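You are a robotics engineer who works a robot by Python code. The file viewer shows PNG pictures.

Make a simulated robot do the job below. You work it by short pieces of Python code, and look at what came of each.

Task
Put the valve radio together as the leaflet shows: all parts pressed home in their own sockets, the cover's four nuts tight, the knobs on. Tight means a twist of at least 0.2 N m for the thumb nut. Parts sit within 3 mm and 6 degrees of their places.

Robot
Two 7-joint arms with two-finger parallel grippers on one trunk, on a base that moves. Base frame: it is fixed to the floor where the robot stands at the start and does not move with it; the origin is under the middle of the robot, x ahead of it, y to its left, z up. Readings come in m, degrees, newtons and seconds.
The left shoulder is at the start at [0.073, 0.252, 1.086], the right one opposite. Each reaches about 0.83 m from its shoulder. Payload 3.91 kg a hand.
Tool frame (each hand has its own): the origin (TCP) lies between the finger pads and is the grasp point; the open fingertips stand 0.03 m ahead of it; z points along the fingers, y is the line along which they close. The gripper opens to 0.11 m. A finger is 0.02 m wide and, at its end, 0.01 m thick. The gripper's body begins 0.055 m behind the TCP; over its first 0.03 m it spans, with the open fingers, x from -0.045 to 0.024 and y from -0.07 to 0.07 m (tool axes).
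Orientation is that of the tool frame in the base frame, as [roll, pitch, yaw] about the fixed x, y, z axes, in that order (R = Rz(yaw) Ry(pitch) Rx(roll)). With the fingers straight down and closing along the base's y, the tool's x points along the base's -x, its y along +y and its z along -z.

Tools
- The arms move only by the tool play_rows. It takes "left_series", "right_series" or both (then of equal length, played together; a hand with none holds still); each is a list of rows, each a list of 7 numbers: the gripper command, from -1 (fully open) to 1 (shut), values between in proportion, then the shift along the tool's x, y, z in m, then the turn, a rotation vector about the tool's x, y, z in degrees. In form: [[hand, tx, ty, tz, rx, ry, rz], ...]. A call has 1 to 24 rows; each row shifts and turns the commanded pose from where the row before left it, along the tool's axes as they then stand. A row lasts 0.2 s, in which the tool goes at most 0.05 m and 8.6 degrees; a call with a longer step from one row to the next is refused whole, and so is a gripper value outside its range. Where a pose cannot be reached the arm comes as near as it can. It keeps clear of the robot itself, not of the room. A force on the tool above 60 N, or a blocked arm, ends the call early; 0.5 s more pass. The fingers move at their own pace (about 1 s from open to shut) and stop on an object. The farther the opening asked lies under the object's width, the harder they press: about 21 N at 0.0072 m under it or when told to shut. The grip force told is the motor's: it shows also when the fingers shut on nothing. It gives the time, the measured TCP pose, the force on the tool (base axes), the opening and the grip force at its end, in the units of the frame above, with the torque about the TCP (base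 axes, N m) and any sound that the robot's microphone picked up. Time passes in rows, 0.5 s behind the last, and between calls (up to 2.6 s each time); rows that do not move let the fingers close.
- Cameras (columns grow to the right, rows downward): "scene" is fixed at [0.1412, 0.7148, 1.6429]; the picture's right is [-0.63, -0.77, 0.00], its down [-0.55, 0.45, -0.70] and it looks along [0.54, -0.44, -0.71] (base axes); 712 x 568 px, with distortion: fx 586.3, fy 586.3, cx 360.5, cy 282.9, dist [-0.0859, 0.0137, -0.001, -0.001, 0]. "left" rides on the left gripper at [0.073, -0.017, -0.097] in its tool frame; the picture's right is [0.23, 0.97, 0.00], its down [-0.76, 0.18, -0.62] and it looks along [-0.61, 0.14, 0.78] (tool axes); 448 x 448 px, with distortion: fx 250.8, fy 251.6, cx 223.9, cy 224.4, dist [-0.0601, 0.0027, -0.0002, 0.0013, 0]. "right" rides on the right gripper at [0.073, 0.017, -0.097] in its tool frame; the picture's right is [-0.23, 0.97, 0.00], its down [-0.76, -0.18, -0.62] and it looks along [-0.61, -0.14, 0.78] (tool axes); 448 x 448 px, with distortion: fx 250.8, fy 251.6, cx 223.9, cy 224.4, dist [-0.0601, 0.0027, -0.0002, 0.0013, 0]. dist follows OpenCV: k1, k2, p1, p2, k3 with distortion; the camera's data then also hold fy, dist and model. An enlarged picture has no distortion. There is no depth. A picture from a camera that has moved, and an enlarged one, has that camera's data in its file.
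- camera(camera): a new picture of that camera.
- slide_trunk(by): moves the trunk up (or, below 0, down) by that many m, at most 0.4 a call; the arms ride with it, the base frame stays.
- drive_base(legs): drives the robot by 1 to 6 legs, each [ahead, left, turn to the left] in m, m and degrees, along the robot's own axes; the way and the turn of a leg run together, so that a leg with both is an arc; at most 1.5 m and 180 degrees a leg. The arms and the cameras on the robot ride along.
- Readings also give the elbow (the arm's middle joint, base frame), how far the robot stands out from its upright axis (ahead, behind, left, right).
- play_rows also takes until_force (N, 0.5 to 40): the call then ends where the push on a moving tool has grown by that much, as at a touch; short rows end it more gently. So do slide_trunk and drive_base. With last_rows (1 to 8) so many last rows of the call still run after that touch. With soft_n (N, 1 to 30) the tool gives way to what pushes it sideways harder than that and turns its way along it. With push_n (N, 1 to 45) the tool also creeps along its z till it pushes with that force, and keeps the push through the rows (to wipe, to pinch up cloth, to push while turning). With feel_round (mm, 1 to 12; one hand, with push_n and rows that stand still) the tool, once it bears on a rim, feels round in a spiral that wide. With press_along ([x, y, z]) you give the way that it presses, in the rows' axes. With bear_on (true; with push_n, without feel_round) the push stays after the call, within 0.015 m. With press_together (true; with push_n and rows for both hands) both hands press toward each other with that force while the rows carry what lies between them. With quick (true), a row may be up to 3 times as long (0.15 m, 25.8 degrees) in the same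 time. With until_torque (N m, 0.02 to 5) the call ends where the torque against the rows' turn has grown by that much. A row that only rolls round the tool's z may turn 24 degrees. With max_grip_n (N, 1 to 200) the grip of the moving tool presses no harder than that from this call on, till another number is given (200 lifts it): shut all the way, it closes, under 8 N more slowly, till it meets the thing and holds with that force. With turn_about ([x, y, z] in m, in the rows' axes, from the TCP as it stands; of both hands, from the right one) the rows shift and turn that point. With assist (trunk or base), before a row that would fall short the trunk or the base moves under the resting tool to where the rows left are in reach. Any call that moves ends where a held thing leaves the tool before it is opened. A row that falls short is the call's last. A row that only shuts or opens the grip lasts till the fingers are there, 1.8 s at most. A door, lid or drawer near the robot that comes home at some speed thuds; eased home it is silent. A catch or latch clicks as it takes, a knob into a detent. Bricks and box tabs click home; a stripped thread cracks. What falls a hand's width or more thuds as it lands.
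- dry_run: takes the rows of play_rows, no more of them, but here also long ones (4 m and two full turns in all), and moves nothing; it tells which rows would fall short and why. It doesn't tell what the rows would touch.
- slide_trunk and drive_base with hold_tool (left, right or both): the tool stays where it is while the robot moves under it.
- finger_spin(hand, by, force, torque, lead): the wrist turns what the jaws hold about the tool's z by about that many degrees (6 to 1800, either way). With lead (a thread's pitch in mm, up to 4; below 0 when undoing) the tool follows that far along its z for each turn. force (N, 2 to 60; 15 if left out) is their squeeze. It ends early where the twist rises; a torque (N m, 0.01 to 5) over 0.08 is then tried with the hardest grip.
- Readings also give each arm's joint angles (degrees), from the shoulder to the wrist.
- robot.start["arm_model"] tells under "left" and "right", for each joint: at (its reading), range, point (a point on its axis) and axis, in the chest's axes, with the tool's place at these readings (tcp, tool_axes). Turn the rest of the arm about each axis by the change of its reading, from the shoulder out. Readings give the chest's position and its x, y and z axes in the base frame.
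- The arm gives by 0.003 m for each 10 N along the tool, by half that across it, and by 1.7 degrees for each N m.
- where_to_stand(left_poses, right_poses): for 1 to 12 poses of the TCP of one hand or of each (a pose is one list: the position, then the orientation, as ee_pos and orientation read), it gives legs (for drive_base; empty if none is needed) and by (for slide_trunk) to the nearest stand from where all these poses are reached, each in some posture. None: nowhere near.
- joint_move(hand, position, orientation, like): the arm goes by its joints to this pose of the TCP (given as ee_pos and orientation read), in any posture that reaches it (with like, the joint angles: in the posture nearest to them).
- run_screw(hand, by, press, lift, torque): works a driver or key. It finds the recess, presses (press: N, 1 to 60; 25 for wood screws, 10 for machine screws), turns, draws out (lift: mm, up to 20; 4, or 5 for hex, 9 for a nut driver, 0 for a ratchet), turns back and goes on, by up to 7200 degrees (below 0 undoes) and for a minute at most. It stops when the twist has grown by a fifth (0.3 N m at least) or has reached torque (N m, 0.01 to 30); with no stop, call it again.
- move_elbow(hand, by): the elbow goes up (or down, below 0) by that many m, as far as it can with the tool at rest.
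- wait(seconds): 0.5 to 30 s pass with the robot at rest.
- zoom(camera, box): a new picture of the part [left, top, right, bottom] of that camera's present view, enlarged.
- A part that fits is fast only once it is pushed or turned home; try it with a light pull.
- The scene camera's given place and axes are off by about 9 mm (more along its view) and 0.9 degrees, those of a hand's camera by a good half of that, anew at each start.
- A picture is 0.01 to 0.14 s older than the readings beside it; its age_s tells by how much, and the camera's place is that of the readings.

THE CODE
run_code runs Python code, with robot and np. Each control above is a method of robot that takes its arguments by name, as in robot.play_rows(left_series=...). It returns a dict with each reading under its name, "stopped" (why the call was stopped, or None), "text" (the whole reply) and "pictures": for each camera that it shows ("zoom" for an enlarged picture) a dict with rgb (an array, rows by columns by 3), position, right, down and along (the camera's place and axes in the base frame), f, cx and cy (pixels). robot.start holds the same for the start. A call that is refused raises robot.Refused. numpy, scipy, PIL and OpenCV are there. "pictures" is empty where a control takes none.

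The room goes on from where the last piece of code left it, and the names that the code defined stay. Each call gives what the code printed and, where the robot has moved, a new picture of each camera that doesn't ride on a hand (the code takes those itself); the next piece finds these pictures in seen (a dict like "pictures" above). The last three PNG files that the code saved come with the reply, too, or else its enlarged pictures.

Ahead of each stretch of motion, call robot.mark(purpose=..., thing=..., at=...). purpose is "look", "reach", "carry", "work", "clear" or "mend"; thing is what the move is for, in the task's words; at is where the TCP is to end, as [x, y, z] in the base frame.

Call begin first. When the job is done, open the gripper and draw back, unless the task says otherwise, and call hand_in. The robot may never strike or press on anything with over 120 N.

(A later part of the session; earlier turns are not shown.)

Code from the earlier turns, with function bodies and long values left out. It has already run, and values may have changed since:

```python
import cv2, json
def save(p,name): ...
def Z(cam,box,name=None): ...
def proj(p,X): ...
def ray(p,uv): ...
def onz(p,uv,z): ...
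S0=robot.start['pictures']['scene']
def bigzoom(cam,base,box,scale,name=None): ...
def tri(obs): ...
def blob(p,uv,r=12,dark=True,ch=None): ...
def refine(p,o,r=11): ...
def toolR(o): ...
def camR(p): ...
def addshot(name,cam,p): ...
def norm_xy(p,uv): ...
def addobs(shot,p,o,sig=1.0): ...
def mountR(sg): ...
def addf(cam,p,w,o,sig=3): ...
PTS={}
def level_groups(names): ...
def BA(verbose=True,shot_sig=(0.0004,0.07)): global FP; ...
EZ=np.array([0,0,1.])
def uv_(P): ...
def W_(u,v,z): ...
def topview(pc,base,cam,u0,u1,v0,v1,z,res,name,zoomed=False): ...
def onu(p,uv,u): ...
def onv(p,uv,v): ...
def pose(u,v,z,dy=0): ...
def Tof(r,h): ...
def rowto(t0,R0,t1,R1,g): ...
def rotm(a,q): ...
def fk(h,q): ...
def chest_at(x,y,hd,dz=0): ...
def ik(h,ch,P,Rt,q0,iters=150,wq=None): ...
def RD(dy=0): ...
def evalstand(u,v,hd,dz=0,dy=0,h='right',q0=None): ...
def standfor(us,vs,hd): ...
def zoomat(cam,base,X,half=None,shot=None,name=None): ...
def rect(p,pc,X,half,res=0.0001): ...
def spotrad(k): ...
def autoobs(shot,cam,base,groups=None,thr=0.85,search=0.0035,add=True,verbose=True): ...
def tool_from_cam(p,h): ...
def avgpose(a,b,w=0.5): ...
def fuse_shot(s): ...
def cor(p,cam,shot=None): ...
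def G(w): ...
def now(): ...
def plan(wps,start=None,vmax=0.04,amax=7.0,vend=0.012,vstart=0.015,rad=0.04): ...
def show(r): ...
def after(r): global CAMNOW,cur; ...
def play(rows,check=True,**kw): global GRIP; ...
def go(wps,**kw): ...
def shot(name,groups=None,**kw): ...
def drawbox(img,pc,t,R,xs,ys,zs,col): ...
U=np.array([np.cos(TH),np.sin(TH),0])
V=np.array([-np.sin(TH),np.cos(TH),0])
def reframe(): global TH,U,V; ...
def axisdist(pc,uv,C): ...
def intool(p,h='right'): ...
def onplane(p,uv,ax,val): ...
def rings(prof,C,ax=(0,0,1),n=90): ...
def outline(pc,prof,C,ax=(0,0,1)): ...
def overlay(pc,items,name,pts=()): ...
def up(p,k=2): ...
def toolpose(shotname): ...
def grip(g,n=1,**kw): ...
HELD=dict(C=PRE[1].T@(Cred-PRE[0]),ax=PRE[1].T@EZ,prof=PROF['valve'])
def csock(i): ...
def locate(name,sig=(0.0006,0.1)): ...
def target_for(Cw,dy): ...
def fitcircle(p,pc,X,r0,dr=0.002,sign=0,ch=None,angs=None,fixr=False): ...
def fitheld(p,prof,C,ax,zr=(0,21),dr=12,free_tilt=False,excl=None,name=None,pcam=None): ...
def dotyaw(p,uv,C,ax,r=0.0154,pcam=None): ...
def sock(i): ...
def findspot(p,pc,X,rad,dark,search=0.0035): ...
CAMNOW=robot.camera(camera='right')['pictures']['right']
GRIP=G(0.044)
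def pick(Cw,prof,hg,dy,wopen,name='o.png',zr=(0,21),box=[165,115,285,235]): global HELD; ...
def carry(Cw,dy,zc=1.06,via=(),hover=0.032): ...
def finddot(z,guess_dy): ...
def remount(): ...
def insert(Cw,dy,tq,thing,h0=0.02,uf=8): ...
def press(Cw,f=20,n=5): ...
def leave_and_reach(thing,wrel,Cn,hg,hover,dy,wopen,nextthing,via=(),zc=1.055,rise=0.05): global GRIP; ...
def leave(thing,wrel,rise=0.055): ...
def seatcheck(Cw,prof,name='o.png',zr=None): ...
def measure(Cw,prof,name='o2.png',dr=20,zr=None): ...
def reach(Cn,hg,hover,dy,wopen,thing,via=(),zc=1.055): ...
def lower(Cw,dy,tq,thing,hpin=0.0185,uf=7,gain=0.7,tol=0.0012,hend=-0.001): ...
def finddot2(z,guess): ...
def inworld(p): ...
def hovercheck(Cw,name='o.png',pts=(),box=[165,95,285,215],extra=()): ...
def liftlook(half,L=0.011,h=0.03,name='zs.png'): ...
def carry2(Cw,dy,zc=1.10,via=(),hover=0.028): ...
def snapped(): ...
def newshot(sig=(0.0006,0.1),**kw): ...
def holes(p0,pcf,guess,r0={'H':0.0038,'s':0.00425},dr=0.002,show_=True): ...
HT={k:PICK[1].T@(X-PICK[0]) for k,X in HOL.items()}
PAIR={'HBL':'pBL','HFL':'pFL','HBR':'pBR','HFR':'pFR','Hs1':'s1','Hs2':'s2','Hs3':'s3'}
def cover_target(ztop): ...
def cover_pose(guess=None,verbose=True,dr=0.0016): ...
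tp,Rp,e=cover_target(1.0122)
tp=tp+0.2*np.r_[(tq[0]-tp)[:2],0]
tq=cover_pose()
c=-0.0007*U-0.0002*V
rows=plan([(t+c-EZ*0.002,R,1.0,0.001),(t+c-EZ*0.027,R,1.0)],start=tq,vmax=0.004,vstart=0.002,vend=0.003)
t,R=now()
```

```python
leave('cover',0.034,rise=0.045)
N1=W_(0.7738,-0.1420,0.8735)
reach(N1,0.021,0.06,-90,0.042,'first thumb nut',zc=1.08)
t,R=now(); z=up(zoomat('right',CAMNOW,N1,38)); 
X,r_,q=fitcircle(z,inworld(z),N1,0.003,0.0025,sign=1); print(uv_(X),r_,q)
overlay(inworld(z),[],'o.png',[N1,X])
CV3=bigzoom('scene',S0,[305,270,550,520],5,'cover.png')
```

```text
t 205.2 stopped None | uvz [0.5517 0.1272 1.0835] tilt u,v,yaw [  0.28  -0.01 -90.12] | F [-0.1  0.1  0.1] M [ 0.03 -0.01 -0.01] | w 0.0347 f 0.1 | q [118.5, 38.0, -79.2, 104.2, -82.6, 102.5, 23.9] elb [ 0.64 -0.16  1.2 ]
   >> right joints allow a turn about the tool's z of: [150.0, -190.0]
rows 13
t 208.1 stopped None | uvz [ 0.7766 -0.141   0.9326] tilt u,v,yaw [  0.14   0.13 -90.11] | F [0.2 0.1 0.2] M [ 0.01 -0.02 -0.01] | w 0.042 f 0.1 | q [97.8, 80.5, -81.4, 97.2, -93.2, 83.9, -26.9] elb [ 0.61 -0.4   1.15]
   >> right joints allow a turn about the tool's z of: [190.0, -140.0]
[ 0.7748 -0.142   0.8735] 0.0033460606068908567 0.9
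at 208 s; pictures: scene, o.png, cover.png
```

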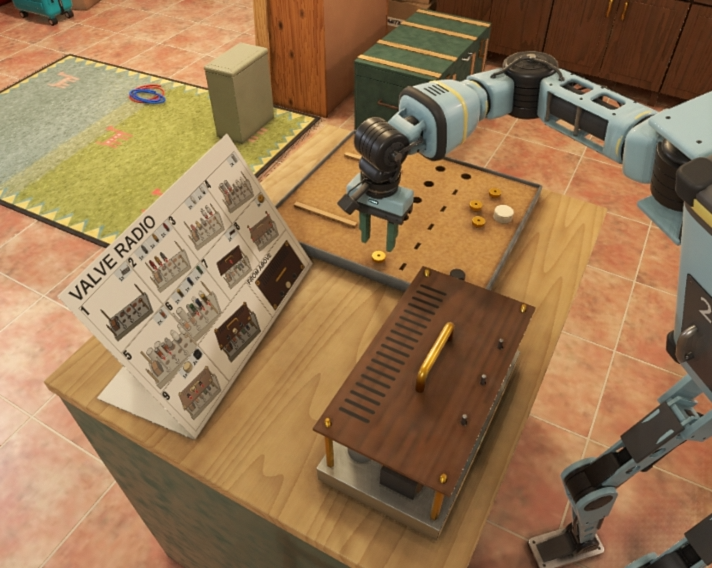

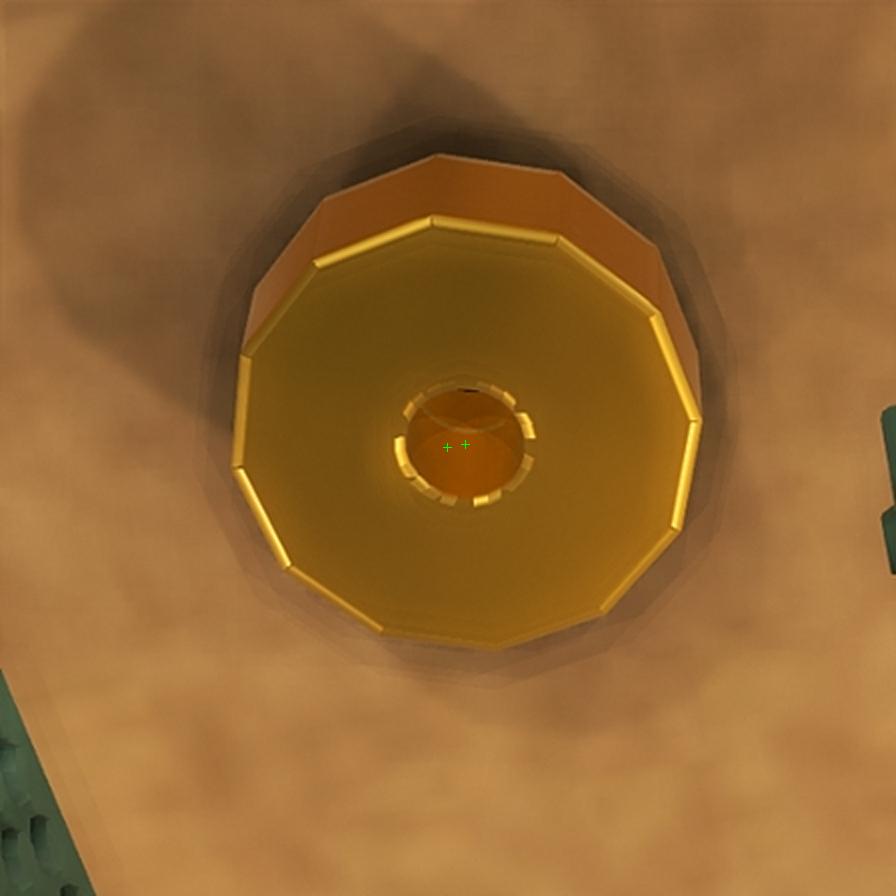

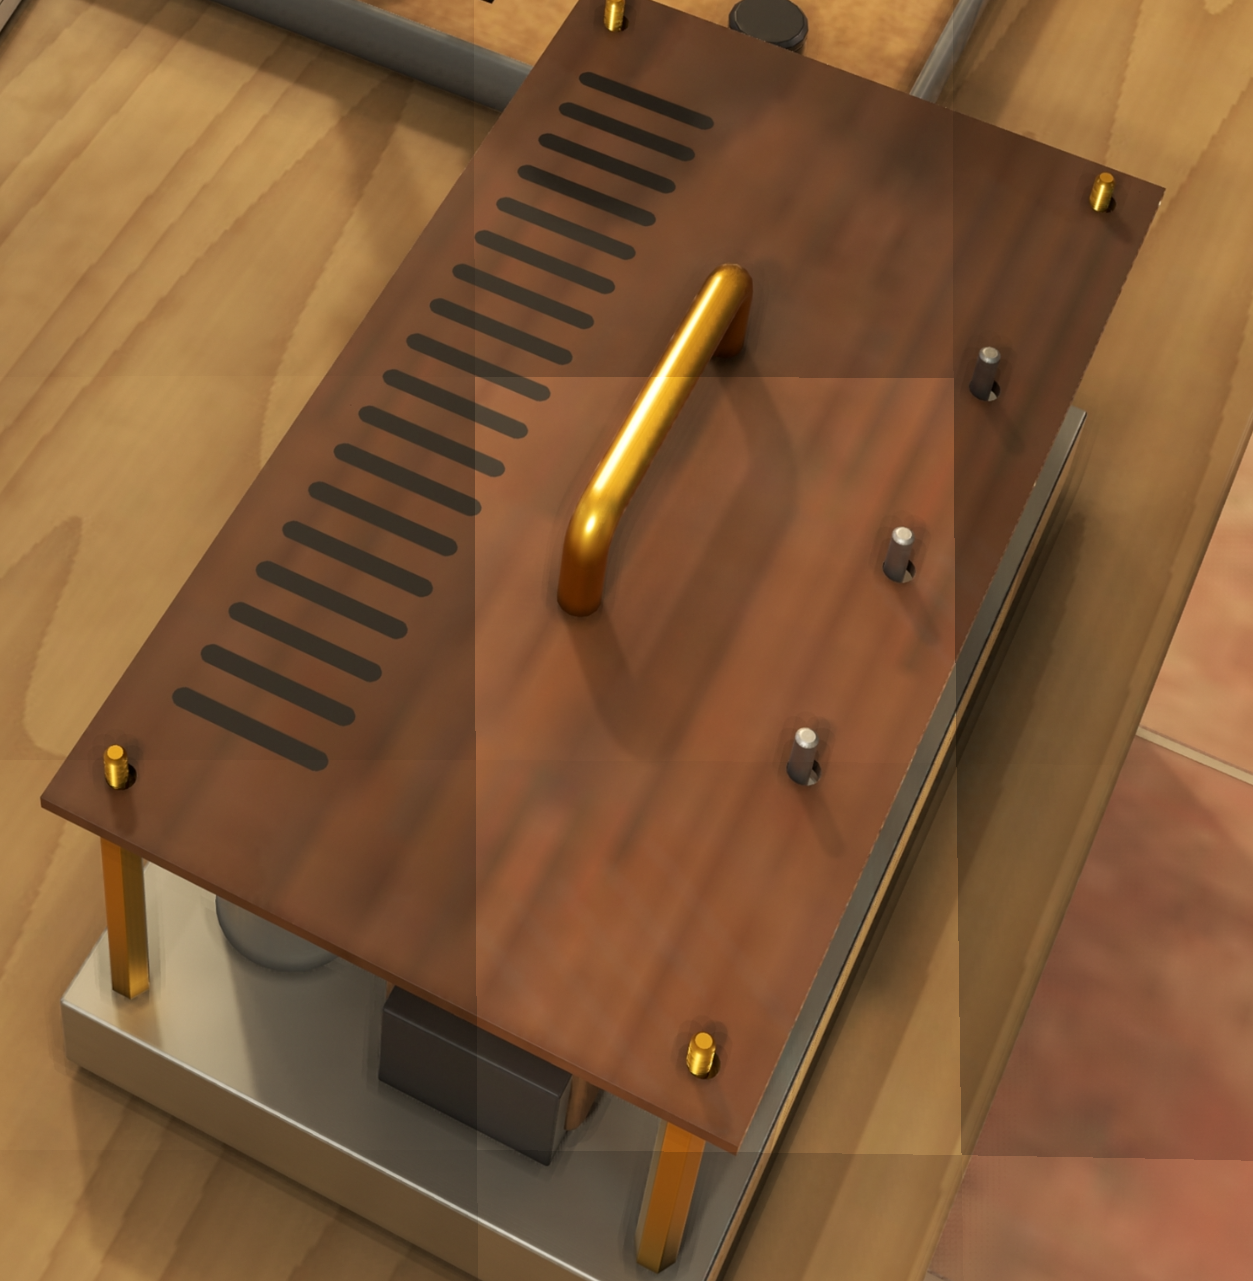

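```python
zw=inworld(z)
top=onz(zw,[(433,217),(559,236),(657,314),(700,420),(681,529),(604,612),(497,650),(383,631),(287,568),(234,467),(243,355),(315,263)],0.8735)
c=top.mean(0); d=uv_(top-c); print(uv_(c),np.hypot(d[:,0],d[:,1]).round(4),(np.degrees(np.arctan2(d[:,1],d[:,0]))%30).round(1))
for uv,i in (((438,154),0),((560,173),1),((654,245),2),((323,200),11)):
    r_=ray(zw,uv)[0]; dd=top[i][:2]-zw['position'][:2]; tt=(dd@r_[:2])/(r_[:2]@r_[:2]); print('bottom z',(zw['position']+tt*r_)[2])
def fitpoly(p,pc,X0,R0=0.0129,search=0.0035,n=12,mask=None):
    res=0.0001; half=R0+search+0.002; g=rect(p,pc,X0,half,res).astype(np.float32); g=cv2.GaussianBlur(np.sqrt(g+5),(0,0),1.5); c0=g.shape[0]//2
    gx=cv2.Sobel(g,cv2.CV_32F,1,0); gy=cv2.Sobel(g,cv2.CV_32F,0,1)
    def score(du,dv,yaw,Rr):
        a=np.radians(yaw+np.arange(n)*360/n); am=a+np.pi/n; s=np.linspace(-0.8,0.8,7)*np.sin(np.pi/n)*Rr
        pu=du+Rr*np.cos(np.pi/n)*np.cos(am)[:,None]-np.sin(am)[:,None]*s; pv=dv+Rr*np.cos(np.pi/n)*np.sin(am)[:,None]+np.cos(am)[:,None]*s
        x=(c0-pv/res).astype(np.float32); y=(c0-pu/res).astype(np.float32)
        ex=cv2.remap(gx,x,y,cv2.INTER_LINEAR); ey=cv2.remap(gy,x,y,cv2.INTER_LINEAR)
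        e=np.linalg.norm(ex*np.sin(am)[:,None,None]+ey*np.cos(am)[:,None,None],axis=2)
        return np.sqrt(e).mean()
    best=max(((score(a,b,y,R0),a,b,y) for a in np.arange(-search,search,0.0003) for b in np.arange(-search,search,0.0003) for y in np.arange(0,30,3.0)))
    from scipy.optimize import minimize
    r=minimize(lambda x:-score(x[0]*1e-3,x[1]*1e-3,x[2]*10,R0),[best[1]*1e3,best[2]*1e3,best[3]/10],method='Nelder-Mead',options=dict(initial_simplex=np.array([best[1]*1e3,best[2]*1e3,best[3]/10])+np.vstack([np.zeros(3),np.eye(3)*0.15])))
    return X0+r.x[0]*1e-3*U+r.x[1]*1e-3*V,(r.x[2]*10)%30,-r.fun
print([(uv_(a[0]),a[1],a[2]) for a in [fitpoly(z,zw,N1,R_) for R_ in (0.0125,0.0128,0.0131)]])
ZT=0.9890
def edgefit(p,pc,A,B,N,dr=0.003,sign=0):
    g=cv2.GaussianBlur(np.sqrt(p['rgb'].astype(np.float32)+5),(0,0),0.9); s=np.arange(-dr,dr,0.00005); L=np.linspace(0,1,40)
    X=A+L[:,None,None]*(B-A)+s[None,:,None]*N; q=proj(pc,X.reshape(-1,3)).reshape(40,len(s),2).astype(np.float32)
    ok=(q.min((1,2))>2)&(q[...,0].max(1)<g.shape[1]-3)&(q[...,1].max(1)<g.shape[0]-3)
    if ok.sum()<8: return None,0
    S=cv2.remap(g,q[...,0],q[...,1],cv2.INTER_LINEAR)[ok]; d=S[:,4:]-S[:,:-4]; e=np.linalg.norm(d,axis=2) if sign==0 else sign*d.mean(2)
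    off=s[2:-2][e.argmax(1)]; m=np.median(off); return m,(np.abs(off-m)<0.00025).mean()
cv=cor(CV3,'scene'); CU,CVv=0.5531,0.1272
for nm,A,B,N in [('back@L',W_(CU+0.095,0.22,ZT),W_(CU+0.095,0.29,ZT),U),('back@R',W_(CU+0.095,-0.01,ZT),W_(CU+0.095,0.05,ZT),U),('right@F',W_(0.465,CVv-0.17,ZT),W_(0.52,CVv-0.17,ZT),-V),('right@B',W_(0.58,CVv-0.17,ZT),W_(0.62,CVv-0.17,ZT),-V),('front@R',W_(CU-0.095,-0.03,ZT),W_(CU-0.095,0.02,ZT),-U)]:
    print(nm,edgefit(CV3,cv,A,B,N))
print('corners',uv_(onz(cv,[(41,796),(736,1142),(1165,188)],ZT)))
```

```text
[ 0.7749 -0.1421  0.8735] [0.0133 0.0133 0.0132 0.0132 0.0133 0.0132 0.0133 0.0131 0.0132 0.0133 0.0133 0.0132] [22.5 22.7 22.4 22.8 22.9 22.4 22.7 22.8 22.8 22.6 22.8 23. ]
bottom z 0.8644752779876297
bottom z 0.8645136826786287
bottom z 0.863964632497286
bottom z 0.8647619921998777
[(array([ 0.7757, -0.1416,  0.8735]), np.float64(23.435264026391028), np.float64(1.6734322337570693)), (array([ 0.7748, -0.142 ,  0.8735]), np.float64(22.87593899027219), np.float64(2.5168275788635555)), (array([ 0.7751, -0.1418,  0.8735]), np.float64(22.612419566044668), np.float64(2.501621024879717))]
back@L (np.float64(-0.0011499999999999952), np.float64(1.0))
back@R (np.float64(-0.001099999999999995), np.float64(0.875))
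right@F (np.float64(0.0006000000000000094), np.float64(0.975))
right@B (np.float64(0.0007000000000000096), np.float64(0.7948717948717948))
front@R (np.float64(0.001275000000000011), np.float64(1.0))
corners [[ 0.6468  0.2963  0.989 ]
 [ 0.4578  0.2959  0.989 ]
 [ 0.4571 -0.0433  0.989 ]]
at 208 s; pictures: none, as the robot has not moved
```

```python
def measure_nut(Nw,name=None):
    z=up(zoomat('right',CAMNOW,Nw,45)); zw=inworld(z); X,yaw,s=fitpoly(z,zw,Nw,0.0131,search=0.004); print('nut',uv_(X),'moved',(uv_(X-Nw)*1000).round(1),'vertices at',round(yaw,1),round(s,2))
    if name: overlay(zw,[],name,[X]+[X+0.0132*(np.cos(a)*U+np.sin(a)*V) for a in np.radians(yaw+30*np.arange(12))])
    return X,yaw
def flat_dy(yaw,near):
    dy=yaw+15-90; return dy+30*np.round((near-dy)/30)
def held_nut(z0,name='o2.png'):
    """top centre of the held nut in the tool frame, at tool depth z0"""
    t,R=now(); X0=t+R@np.array([0,0,z0]); z=up(zoomat('right',CAMNOW,X0,45)); zw=inworld(z)
    X,yaw,s=fitpoly(z,zw,X0,0.0131,search=0.003); X2,r_,q=fitcircle(z,zw,X,0.0034,0.0007,sign=1)
    print('held nut',R.T@(X-t),round(yaw,1),round(s,2),'hole',R.T@(X2-t),round(r_,4),round(q,2))
    overlay(zw,[],name,[X]+[X+0.0132*(np.cos(a)*U+np.sin(a)*V) for a in np.radians(yaw+30*np.arange(12))]); return R.T@(X-t)
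def pick_nut(X,dy):
    global HELD
    rows=plan([(X+EZ*0.04,RD(dy),G(0.04),0.008),(X+EZ*0.0212,RD(dy),G(0.037))],vmax=0.018,vstart=0.012,vend=0.003)
    rows+=[[rows[-1][0],0,0,0,0,0,0],[1,0,0,0,0,0,0]]
    play(rows); t,R=now(); z0=(R.T@(X-t))[2]; Ct=held_nut(z0)
    HELD=dict(C=Ct+np.array([0,0,0.0125]),ax=R.T@EZ,top=Ct)
X,yaw=measure_nut(N1); dy=flat_dy(yaw,-85); print(dy)
pick_nut(X,dy)
```

```text
nut [ 0.7751 -0.1418  0.8735] moved [1.3 0.2 0. ] vertices at 22.6 2.56
-82.38827014290504
t 209.9 stopped None | uvz [ 0.7741 -0.1406  0.8941] tilt u,v,yaw [ -0.    -0.43 -82.17] | F [-0.4 -0.8  0. ] M [0.   0.   0.01] | w 0.0243 f 20.7 | q [93.7, 79.5, -83.1, 96.3, -95.1, 78.6, -34.3] elb [ 0.61 -0.39  1.15]
   >> right joints allow a turn about the tool's z of: [200.0, -130.0]
held nut [-0.0011 -0.0005  0.0206] 22.8 1.87 hole [-0.0011 -0.0001  0.0206] 0.0034 1.0
at 210 s; pictures: scene, o2.png
```

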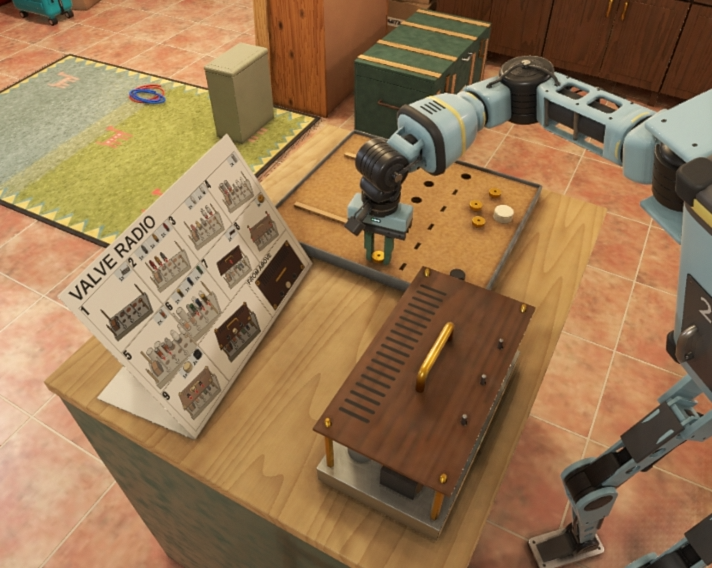

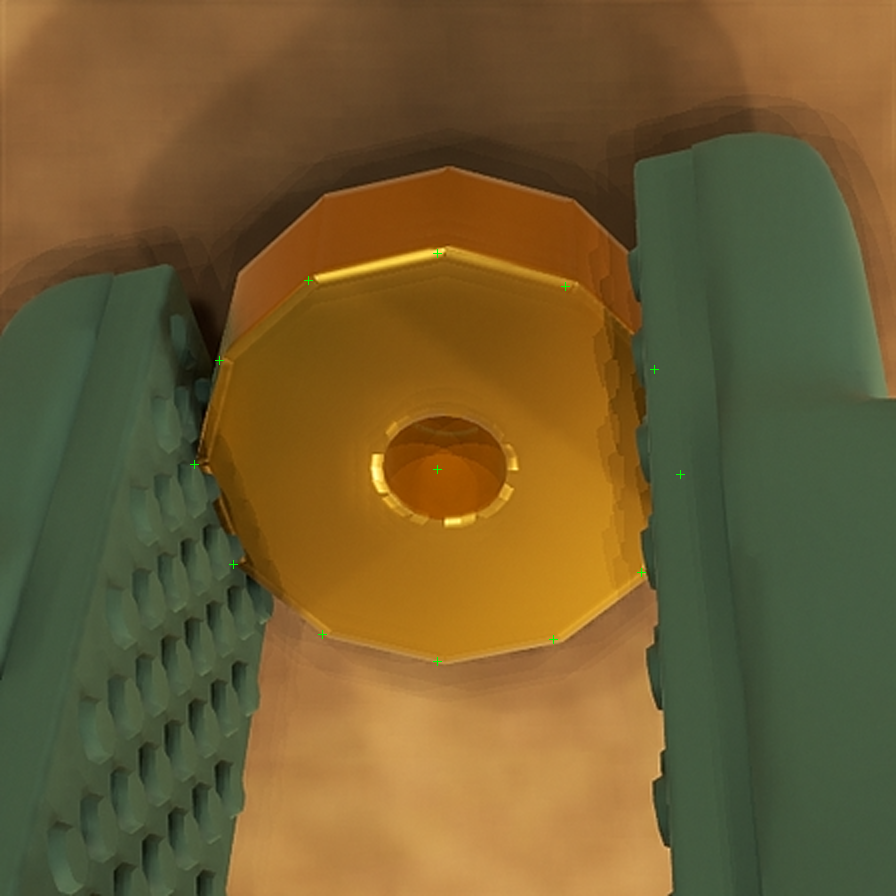

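```python
HELD['top']=np.array([-0.0011,-0.0001,0.0206]); HELD['C']=HELD['top']+np.array([0,0,0.0125])
STUD={k:PTS['p'+k].copy() for k in ('BL','BR','FL','FR')}
def carry_nut(k,dy,via=()):
    t,R=now(); tp,Rp=target_for(STUD[k]+EZ*0.036,dy)
    robot.mark(purpose='carry',thing='thumb nut',at=[float(x) for x in target_for(STUD[k],dy)[0]])
    zc=max(tp[2]+0.012,1.082)
    wps=[(t+EZ*0.02,R,1.0,0.005),(np.r_[t[:2],zc],avgpose((t,R),(t,Rp),0.4)[1],1.0,0.07)]+[(W_(u,v,zc),Rp,1.0,0.06) for u,v in via]+[(np.r_[tp[:2],zc],Rp,1.0,0.02),(tp,Rp,1.0)]
    rows=plan(wps,vmax=0.049,vstart=0.012,vend=0.008); print('rows',len(rows)); play(rows)
carry_nut('BR',-30)
save(CAMNOW,'r.png')
z=up(zoomat('right',CAMNOW,STUD['BR'],60)); zw=inworld(z)
overlay(zw,[],'o.png',[STUD['BR']])
```

```text
rows 13
t 213.0 stopped None | uvz [ 0.6306 -0.0282  1.0702] tilt u,v,yaw [  0.35  -0.05 -30.2 ] | F [-0.4  0.2 -1.1] M [-0.01  0.03  0.02] | w 0.0243 f 20.5 | q [114.6, 67.2, -75.4, 117.9, -82.1, 103.5, -51.8] elb [ 0.64 -0.33  1.18]
   >> right joints allow a turn about the tool's z of: [220.0, -120.0]
at 213 s; pictures: scene, r.png, o.png
```

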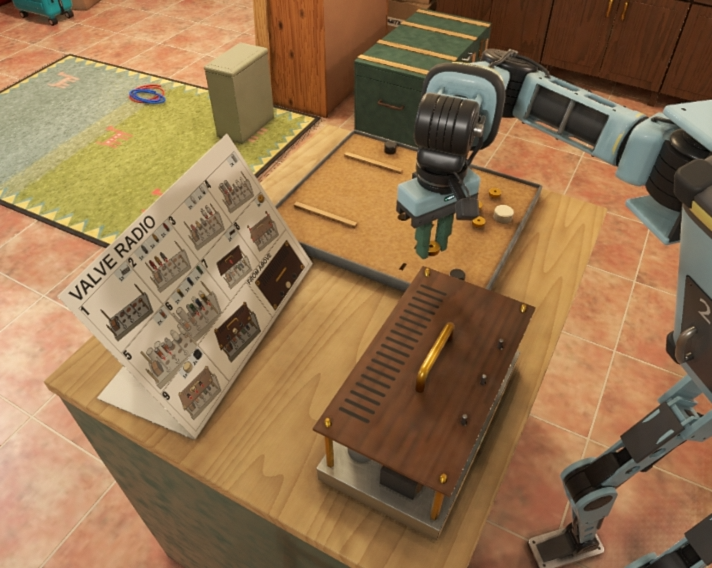

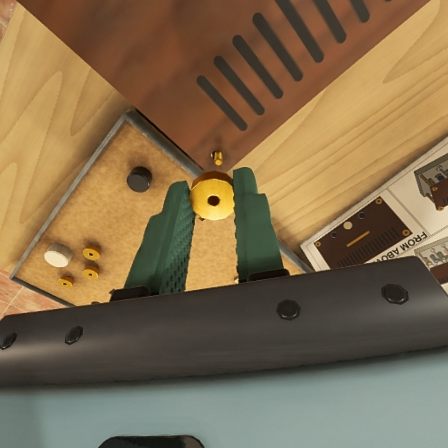

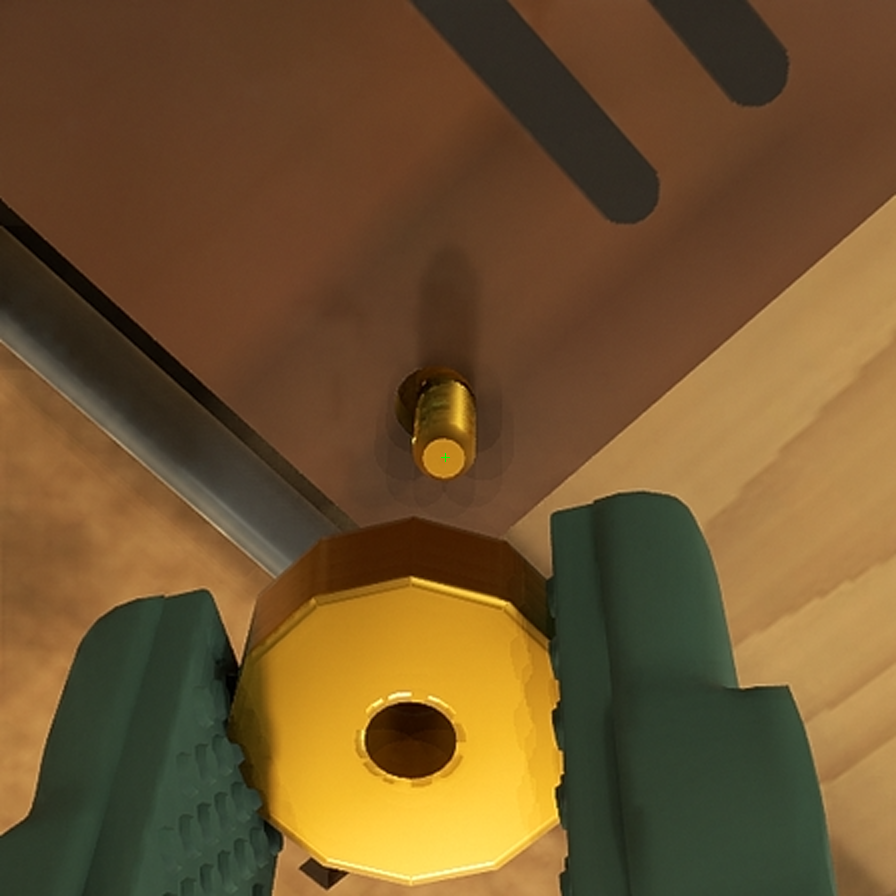

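```python
CC=np.array([0.5519,0.1265])
def corner_off(k,verbose=True):
    """apparent shift (u,v) of the cover's two edges at this corner, as seen from the pose read now"""
    su=1 if k[0]=='B' else -1; sv=1 if k[1]=='L' else -1; eu=CC[0]+su*0.095; ev=CC[1]+sv*0.17; out=[]
    for ax in (0,1):
        vals=[]
        for a,b in ((0.002,0.018),(0.018,0.034),(0.034,0.05),(0.05,0.066),(0.066,0.082)):
            A,B=(W_(eu,ev-sv*a,ZT),W_(eu,ev-sv*b,ZT)) if ax==0 else (W_(eu-su*a,ev,ZT),W_(eu-su*b,ev,ZT))
            b0=inworld(CAMNOW); uv=proj(b0,(A+B)/2)[0]
            if not(20<uv[0]<428 and 20<uv[1]<270): continue
            l=int(np.clip(uv[0]-38,0,372)); t_=int(np.clip(uv[1]-38,0,372)); p=Z('right',[l,t_,l+76,t_+76])
            N=su*U if ax==0 else sv*V
            m,q=edgefit(p,inworld(p),A,B,N,0.0025)
            if m is not None: vals.append((a,round(m*1000*(su if ax==0 else sv),2),round(float(q),2)))
        if verbose: print('  edge','uv'[ax],[(a,float(m),q) for a,m,q in vals])
        good=[m for a,m,q in vals if q>0.85]; out.append(np.median(good)/1000 if good else np.nan)
    return np.array(out)
def stud_off(k):
    z=up(zoomat('right',CAMNOW,STUD[k],38)); X,r_,q=fitcircle(z,inworld(z),STUD[k],0.002,0.0016,sign=-1); o=uv_(X-STUD[k])[:2]
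    print('  stud tip',(o*1000).round(2),round(r_*1000,2),round(q,2)); overlay(inworld(z),[],'o.png',[X]); return o
def shifted(o):
    t,R=now(); return t-o[0]*U-o[1]*V,R
so=stud_off('BR'); eo=corner_off('BR'); EREF={'BR':eo-so}; print(EREF)
tq=shifted(so); print('nut rel stud',uv_(tq[0]+tq[1]@HELD['C']-STUD['BR'])*1000)
tp,Rp=target_for(STUD['BR']+EZ*0.005,-30); tp=tp+0.15*np.r_[(tq[0]-tp)[:2],0]
go([(tp+EZ*0.012,Rp,1.0,0.005),(tp,Rp,1.0)],start=tq,vmax=0.009,vstart=0.008,vend=0.004,check=False)
eo=corner_off('BR'); tq=shifted(eo-EREF['BR']); print('nut rel stud',uv_(tq[0]+tq[1]@HELD['C']-STUD['BR'])*1000)
zs=zoomat('scene',S0,STUD['BR']+EZ*0.01,30,name='zs.png')
```

```text
stud tip [ 0.01 -0.2 ] 1.97 1.0
  edge u [(0.002, 0.55, 0.05), (0.018, 0.05, 1.0), (0.034, 0.0, 1.0), (0.05, 0.05, 1.0), (0.066, 0.05, 1.0)]
  edge v [(0.002, 0.25, 0.55), (0.018, 0.25, 1.0), (0.034, 0.25, 1.0), (0.05, 0.25, 0.93), (0.066, 0.25, 0.65)]
{'BR': array([0.    , 0.0004])}
nut rel stud [-1.5785 -0.6622 37.2297]
t 214.2 stopped None | uvz [ 0.6323 -0.0276  1.0374] tilt u,v,yaw [ -0.17  -0.42 -29.65] | F [ 1.  -0.7 -0.4] M [ 0.01 -0.   -0.02] | w 0.0243 f 21.5 | q [110.9, 67.9, -77.0, 118.8, -85.8, 100.2, -52.9] elb [ 0.64 -0.33  1.17]
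   >> right joints allow a turn about the tool's z of: [220.0, -120.0]
  edge u [(0.002, 0.13, 0.1), (0.018, -0.55, 0.1), (0.034, -0.55, 0.95), (0.05, -0.55, 1.0), (0.066, -0.55, 1.0)]
  edge v [(0.002, -1.0, 0.07), (0.018, -0.25, 0.33), (0.034, 0.7, 1.0), (0.05, 0.65, 1.0), (0.066, 0.65, 0.95)]
nut rel stud [ 0.8959 -0.7185  4.4505]
at 214 s; pictures: scene, o.png, zs.png
```

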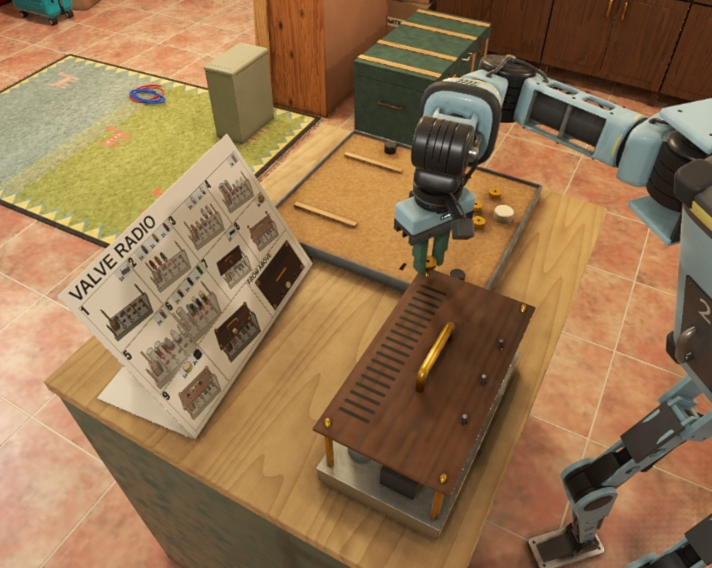

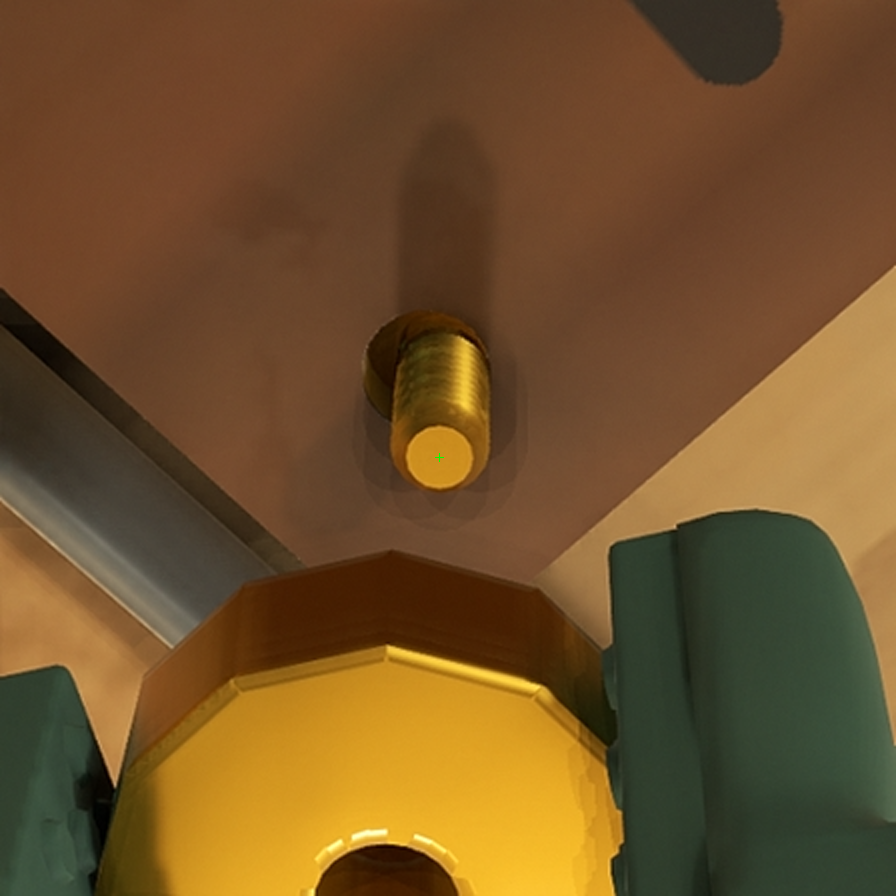

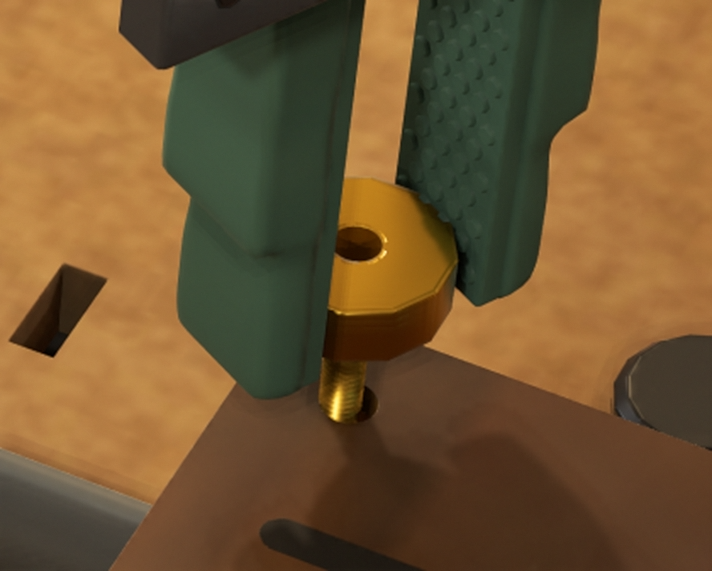

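```python
def set_nut(k,tq,depth=0.009,uf=4):
    t,R=tq; d=t+R@HELD['C']-STUD[k]; c=-0.7*np.r_[d[:2],0]
    robot.mark(purpose='work',thing='thumb nut',at=[float(x) for x in t+c-EZ*(d[2]+0.01)])
    rows=plan([(t+c-EZ*min(0.002,d[2]-0.001),R,1.0,0.0005),(t+c-EZ*(d[2]+depth),R,1.0)],start=tq,vmax=0.003,vstart=0.002,vend=0.003)
    play(rows,until_force=uf,check=False)
    eo=corner_off(k,False); tq=shifted(eo-EREF[k]); print('nut rel stud',uv_(tq[0]+tq[1]@HELD['C']-STUD[k])*1000); return tq
tq=set_nut('BR',tq)
zs=zoomat('scene',S0,STUD['BR']+EZ*0.01,30,name='zs.png')
held_nut(HELD['top'][2])
```

```text
t 215.9 stopped stopped in row 5 (right hand): the force on the tool changed by as much as was asked; the commanded pose now lies on the row's line, as far along as the tool got | uvz [ 0.6315 -0.027   1.0278] tilt u,v,yaw [ -0.09  -0.39 -29.68] | F [0.5 0.1 0.3] M [0.05 0.01 0.  ] | w 0.0243 f 20.9 | q [111.2, 68.2, -79.6, 119.1, -86.7, 98.1, -53.0] elb [ 0.64 -0.33  1.17]
   >> right joints allow a turn about the tool's z of: [220.0, -120.0] / stopped in row 5 (right hand): the force on the tool changed by as much as was asked; the commanded pose now lies on the row's line, as far along as the tool got
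nut rel stud [ 0.0568  0.206  -5.1737]
held nut [-0.0005 -0.0001  0.0206] 11.8 2.16 hole [-0.0011 -0.0001  0.0206] 0.0034 1.0
at 216 s; pictures: scene, zs.png, o2.png
```

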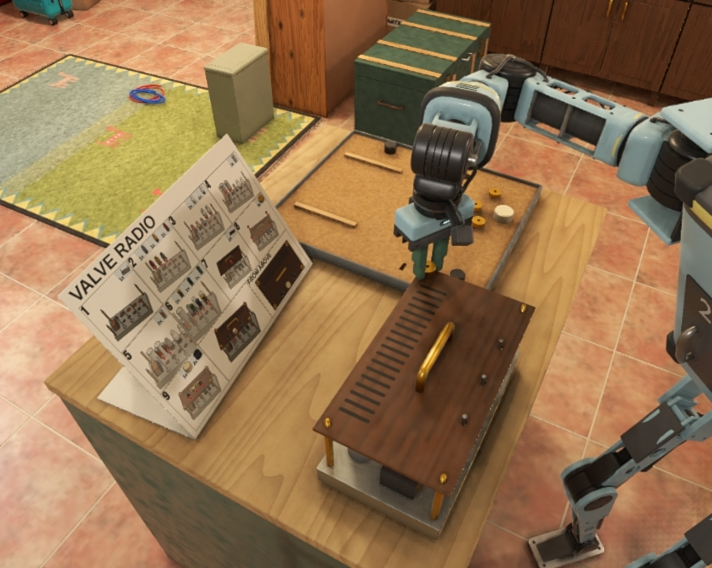

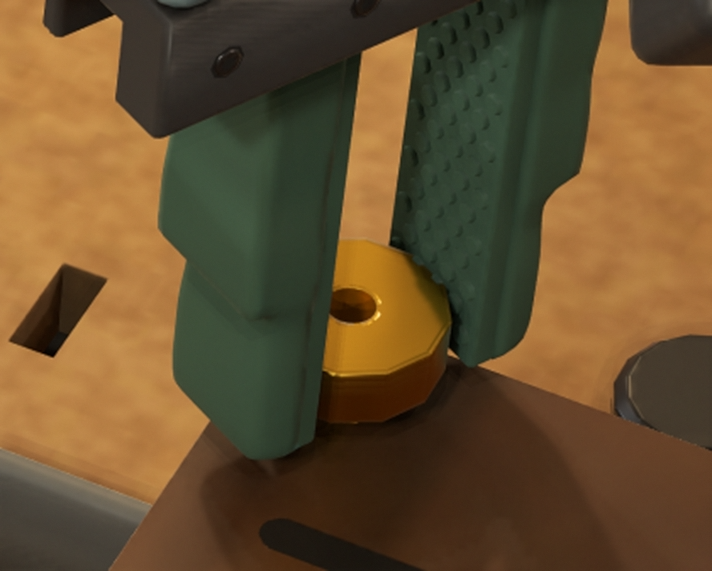

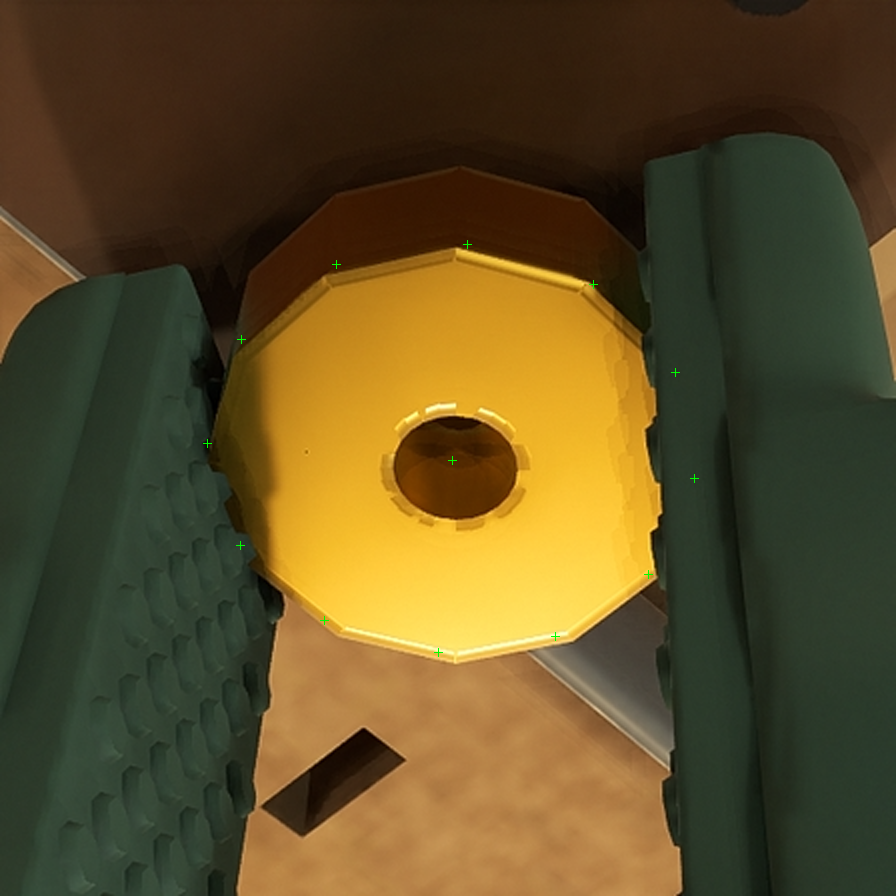

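```python
def spin(by=1800,lead=1.0,torque=0.3,force=15):
    global GRIP
    r=robot.finger_spin(hand='right',by=by,force=force,torque=torque,lead=lead); after(r); GRIP=G(r['right_gripper_width']); return r
def nut_height(k,name='zs.png'):
    p=zoomat('scene',S0,STUD[k]+EZ*0.003,28,name=name)
    z=up(zoomat('right',CAMNOW,STUD[k]+EZ*0.003,45)); save(z,'o2.png'); return z,p
r=spin()
z,p=nut_height('BR')
```

```text
t 281.6 stopped None | uvz [ 0.6331 -0.0276  1.0246] tilt u,v,yaw [ -0.06   0.56 129.74] | F [ 0.3 -0.1  0. ] M [ 0.02  0.02 -0.02] | w 0.0388 f 0.0 | q [79.2, 59.9, -40.0, 118.6, -95.5, 115.2, 146.9] elb [ 0.64 -0.31  1.09]
   >> fingers rolled: 1280.0 / strokes: 8
at 282 s; pictures: scene, zs.png, o2.png
```

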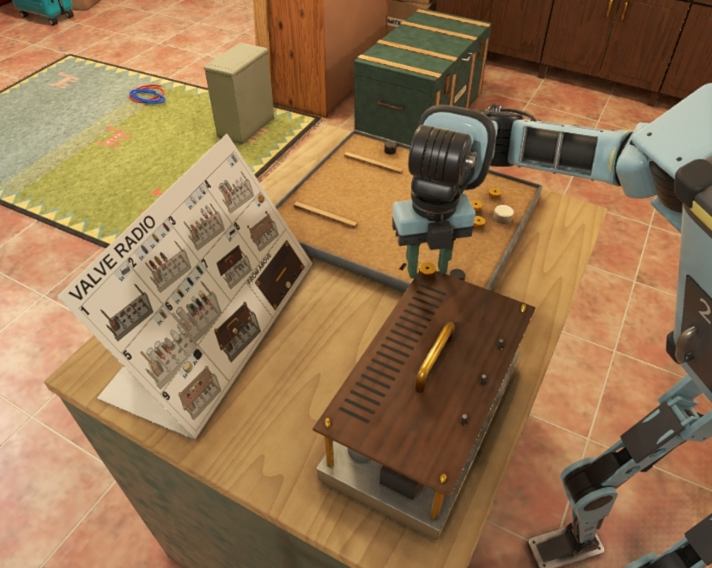

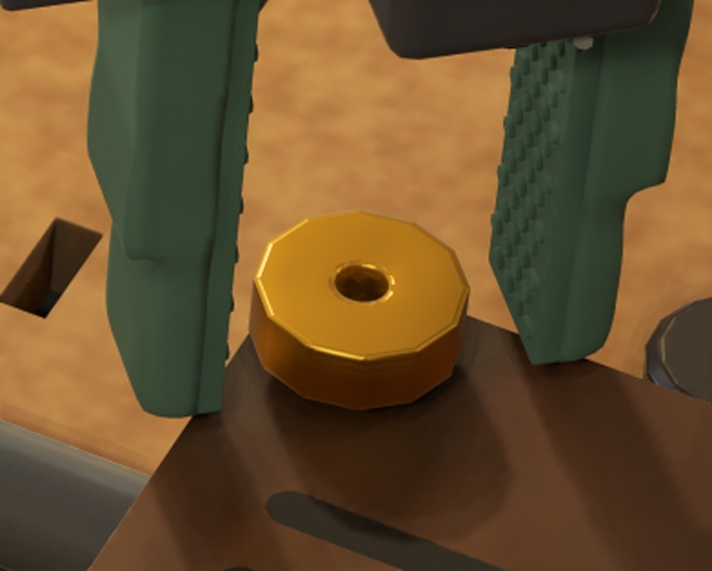

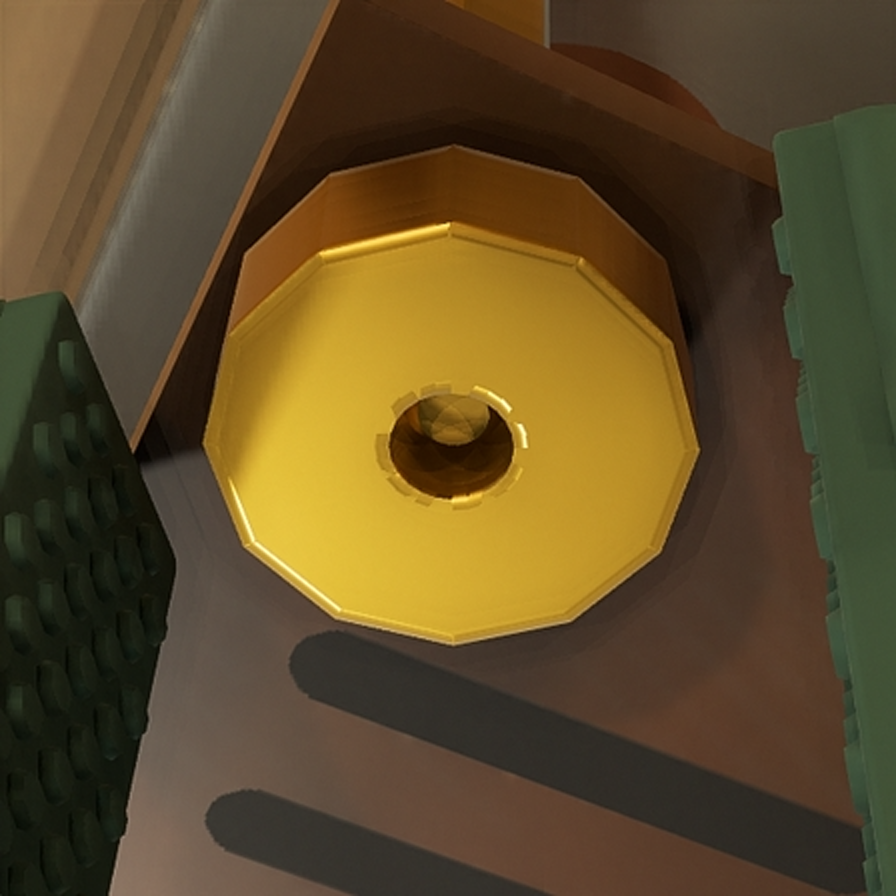

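```python
print(r['text'])
def nut_z(k,z0):
    p=up(zoomat('scene',S0,STUD[k]+EZ*0.003,28)); pc=cor(p,'scene')
    X,yaw,s=fitpoly(p,pc,np.r_[STUD[k][:2],z0],0.0131,search=0.003); lat,zz=axisdist(pc,proj(pc,X)[0],STUD[k]); print('scene: nut top z',zz,'sideways',lat,'vertices',round(yaw,1),round(s,2))
    z=up(zoomat('right',CAMNOW,STUD[k]+EZ*0.003,45)); zw=inworld(z); X,yaw,s=fitpoly(z,zw,np.r_[STUD[k][:2],z0],0.0131,search=0.003); X2,r_,q=fitcircle(z,zw,X,0.0034,0.001,sign=1)
    t,R=now(); print('hand: ',axisdist(zw,proj(zw,X2)[0],STUD[k]),round(yaw,1),'stud in tool',R.T@(STUD[k]-t))
nut_z('BR',1.0035)
```

```text
t: 281.6
left_ee_pos: [0.0216, 0.3653, 1.2699]
left_orientation: [-179.9, 0.0, -110.2]
left_wrist_force: [-0.8, 0.9, 0.1]
left_mean force: [0.06, 0.17, 0.06]
left_moment: [0.0, 0.01, -0.03]
left_gripper_width: 0.1102
left_finger_force: 0.1
left_joint angles: [12.6, 139.3, 42.5, 110.3, 143.5, -91.2, 45.1]
left_elbow: [-0.2491, 0.2219, 1.4317]
right_ee_pos: [0.5922, 0.2251, 1.0249]
right_orientation: [179.6, -0.2, -26.9]
right_wrist_force: [0.3, 0.0, 0.0]
right_mean force: [-0.1, -0.19, 0.03]
right_moment: [0.01, 0.03, -0.02]
right_gripper_width: 0.0388
right_finger_force: 0.0
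right_joint angles: [79.2, 59.9, -40.0, 118.6, -95.5, 115.2, 146.9]
right_elbow: [0.7056, -0.0311, 1.0898]
trunk travel left (down, up): [-0.433, 0.081]
robot x, y, heading: [0.1286, -0.0488, 69.6]
stands out: [0.479, 0.28, 0.534, 0.61]
chest position: [0.1444, -0.0197, 1.181]
chest axes: [[0.3198, 0.8623, -0.3926], [-0.9376, 0.3477, 0.0], [0.1365, 0.3681, 0.9197]]
fingers rolled: 1280.0
strokes: 8
scene: nut top z 1.0036 sideways -0.6 vertices 24.8 2.39
hand:  (0.0, 1.0035) 25.2 stud in tool [ 0.0001 -0.0001  0.0247]
at 282 s; pictures: 1433_zoom.png, 1434_zoom.png
```

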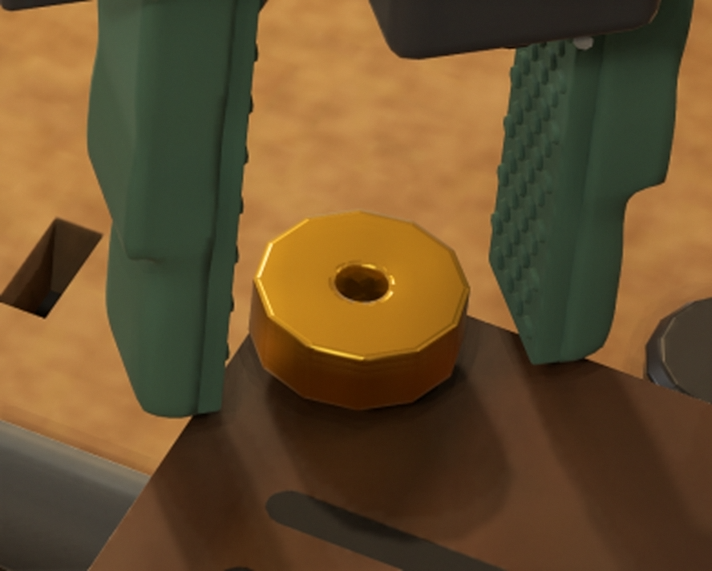

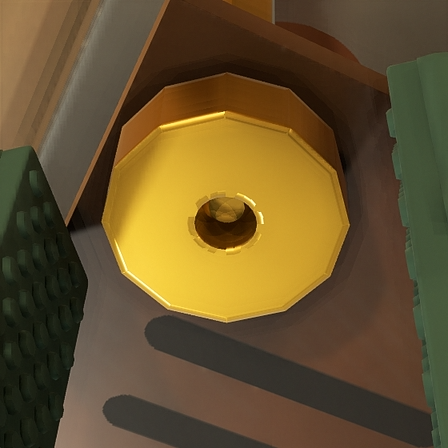

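```python
r=spin(by=1260)
nut_z('BR',1.0015)
```

```text
t 312.1 stopped it turns too hard, or the strokes slip, at about 0.27 N m | uvz [ 0.6334 -0.0281  1.0243] tilt u,v,yaw [ -0.81  -0.42 -71.36] | F [ 0.1 -0.2  0.9] M [-0.    0.02 -0.05] | w 0.0387 f 0.0 | q [80.4, 60.4, -41.8, 118.4, -95.0, 114.5, -11.8] elb [ 0.64 -0.31  1.09]
   >> fingers rolled: 183.0 / strokes: 4 / stopped: it turns too hard, or the strokes slip, at about 0.27 N m
scene: nut top z 1.0032 sideways -0.6 vertices 5.2 2.35
hand:  (0.0, 1.0039) 5.0 stud in tool [0.0007 0.     0.0244]
at 312 s; pictures: scene, 1437_zoom.png, 1438_zoom.png
```

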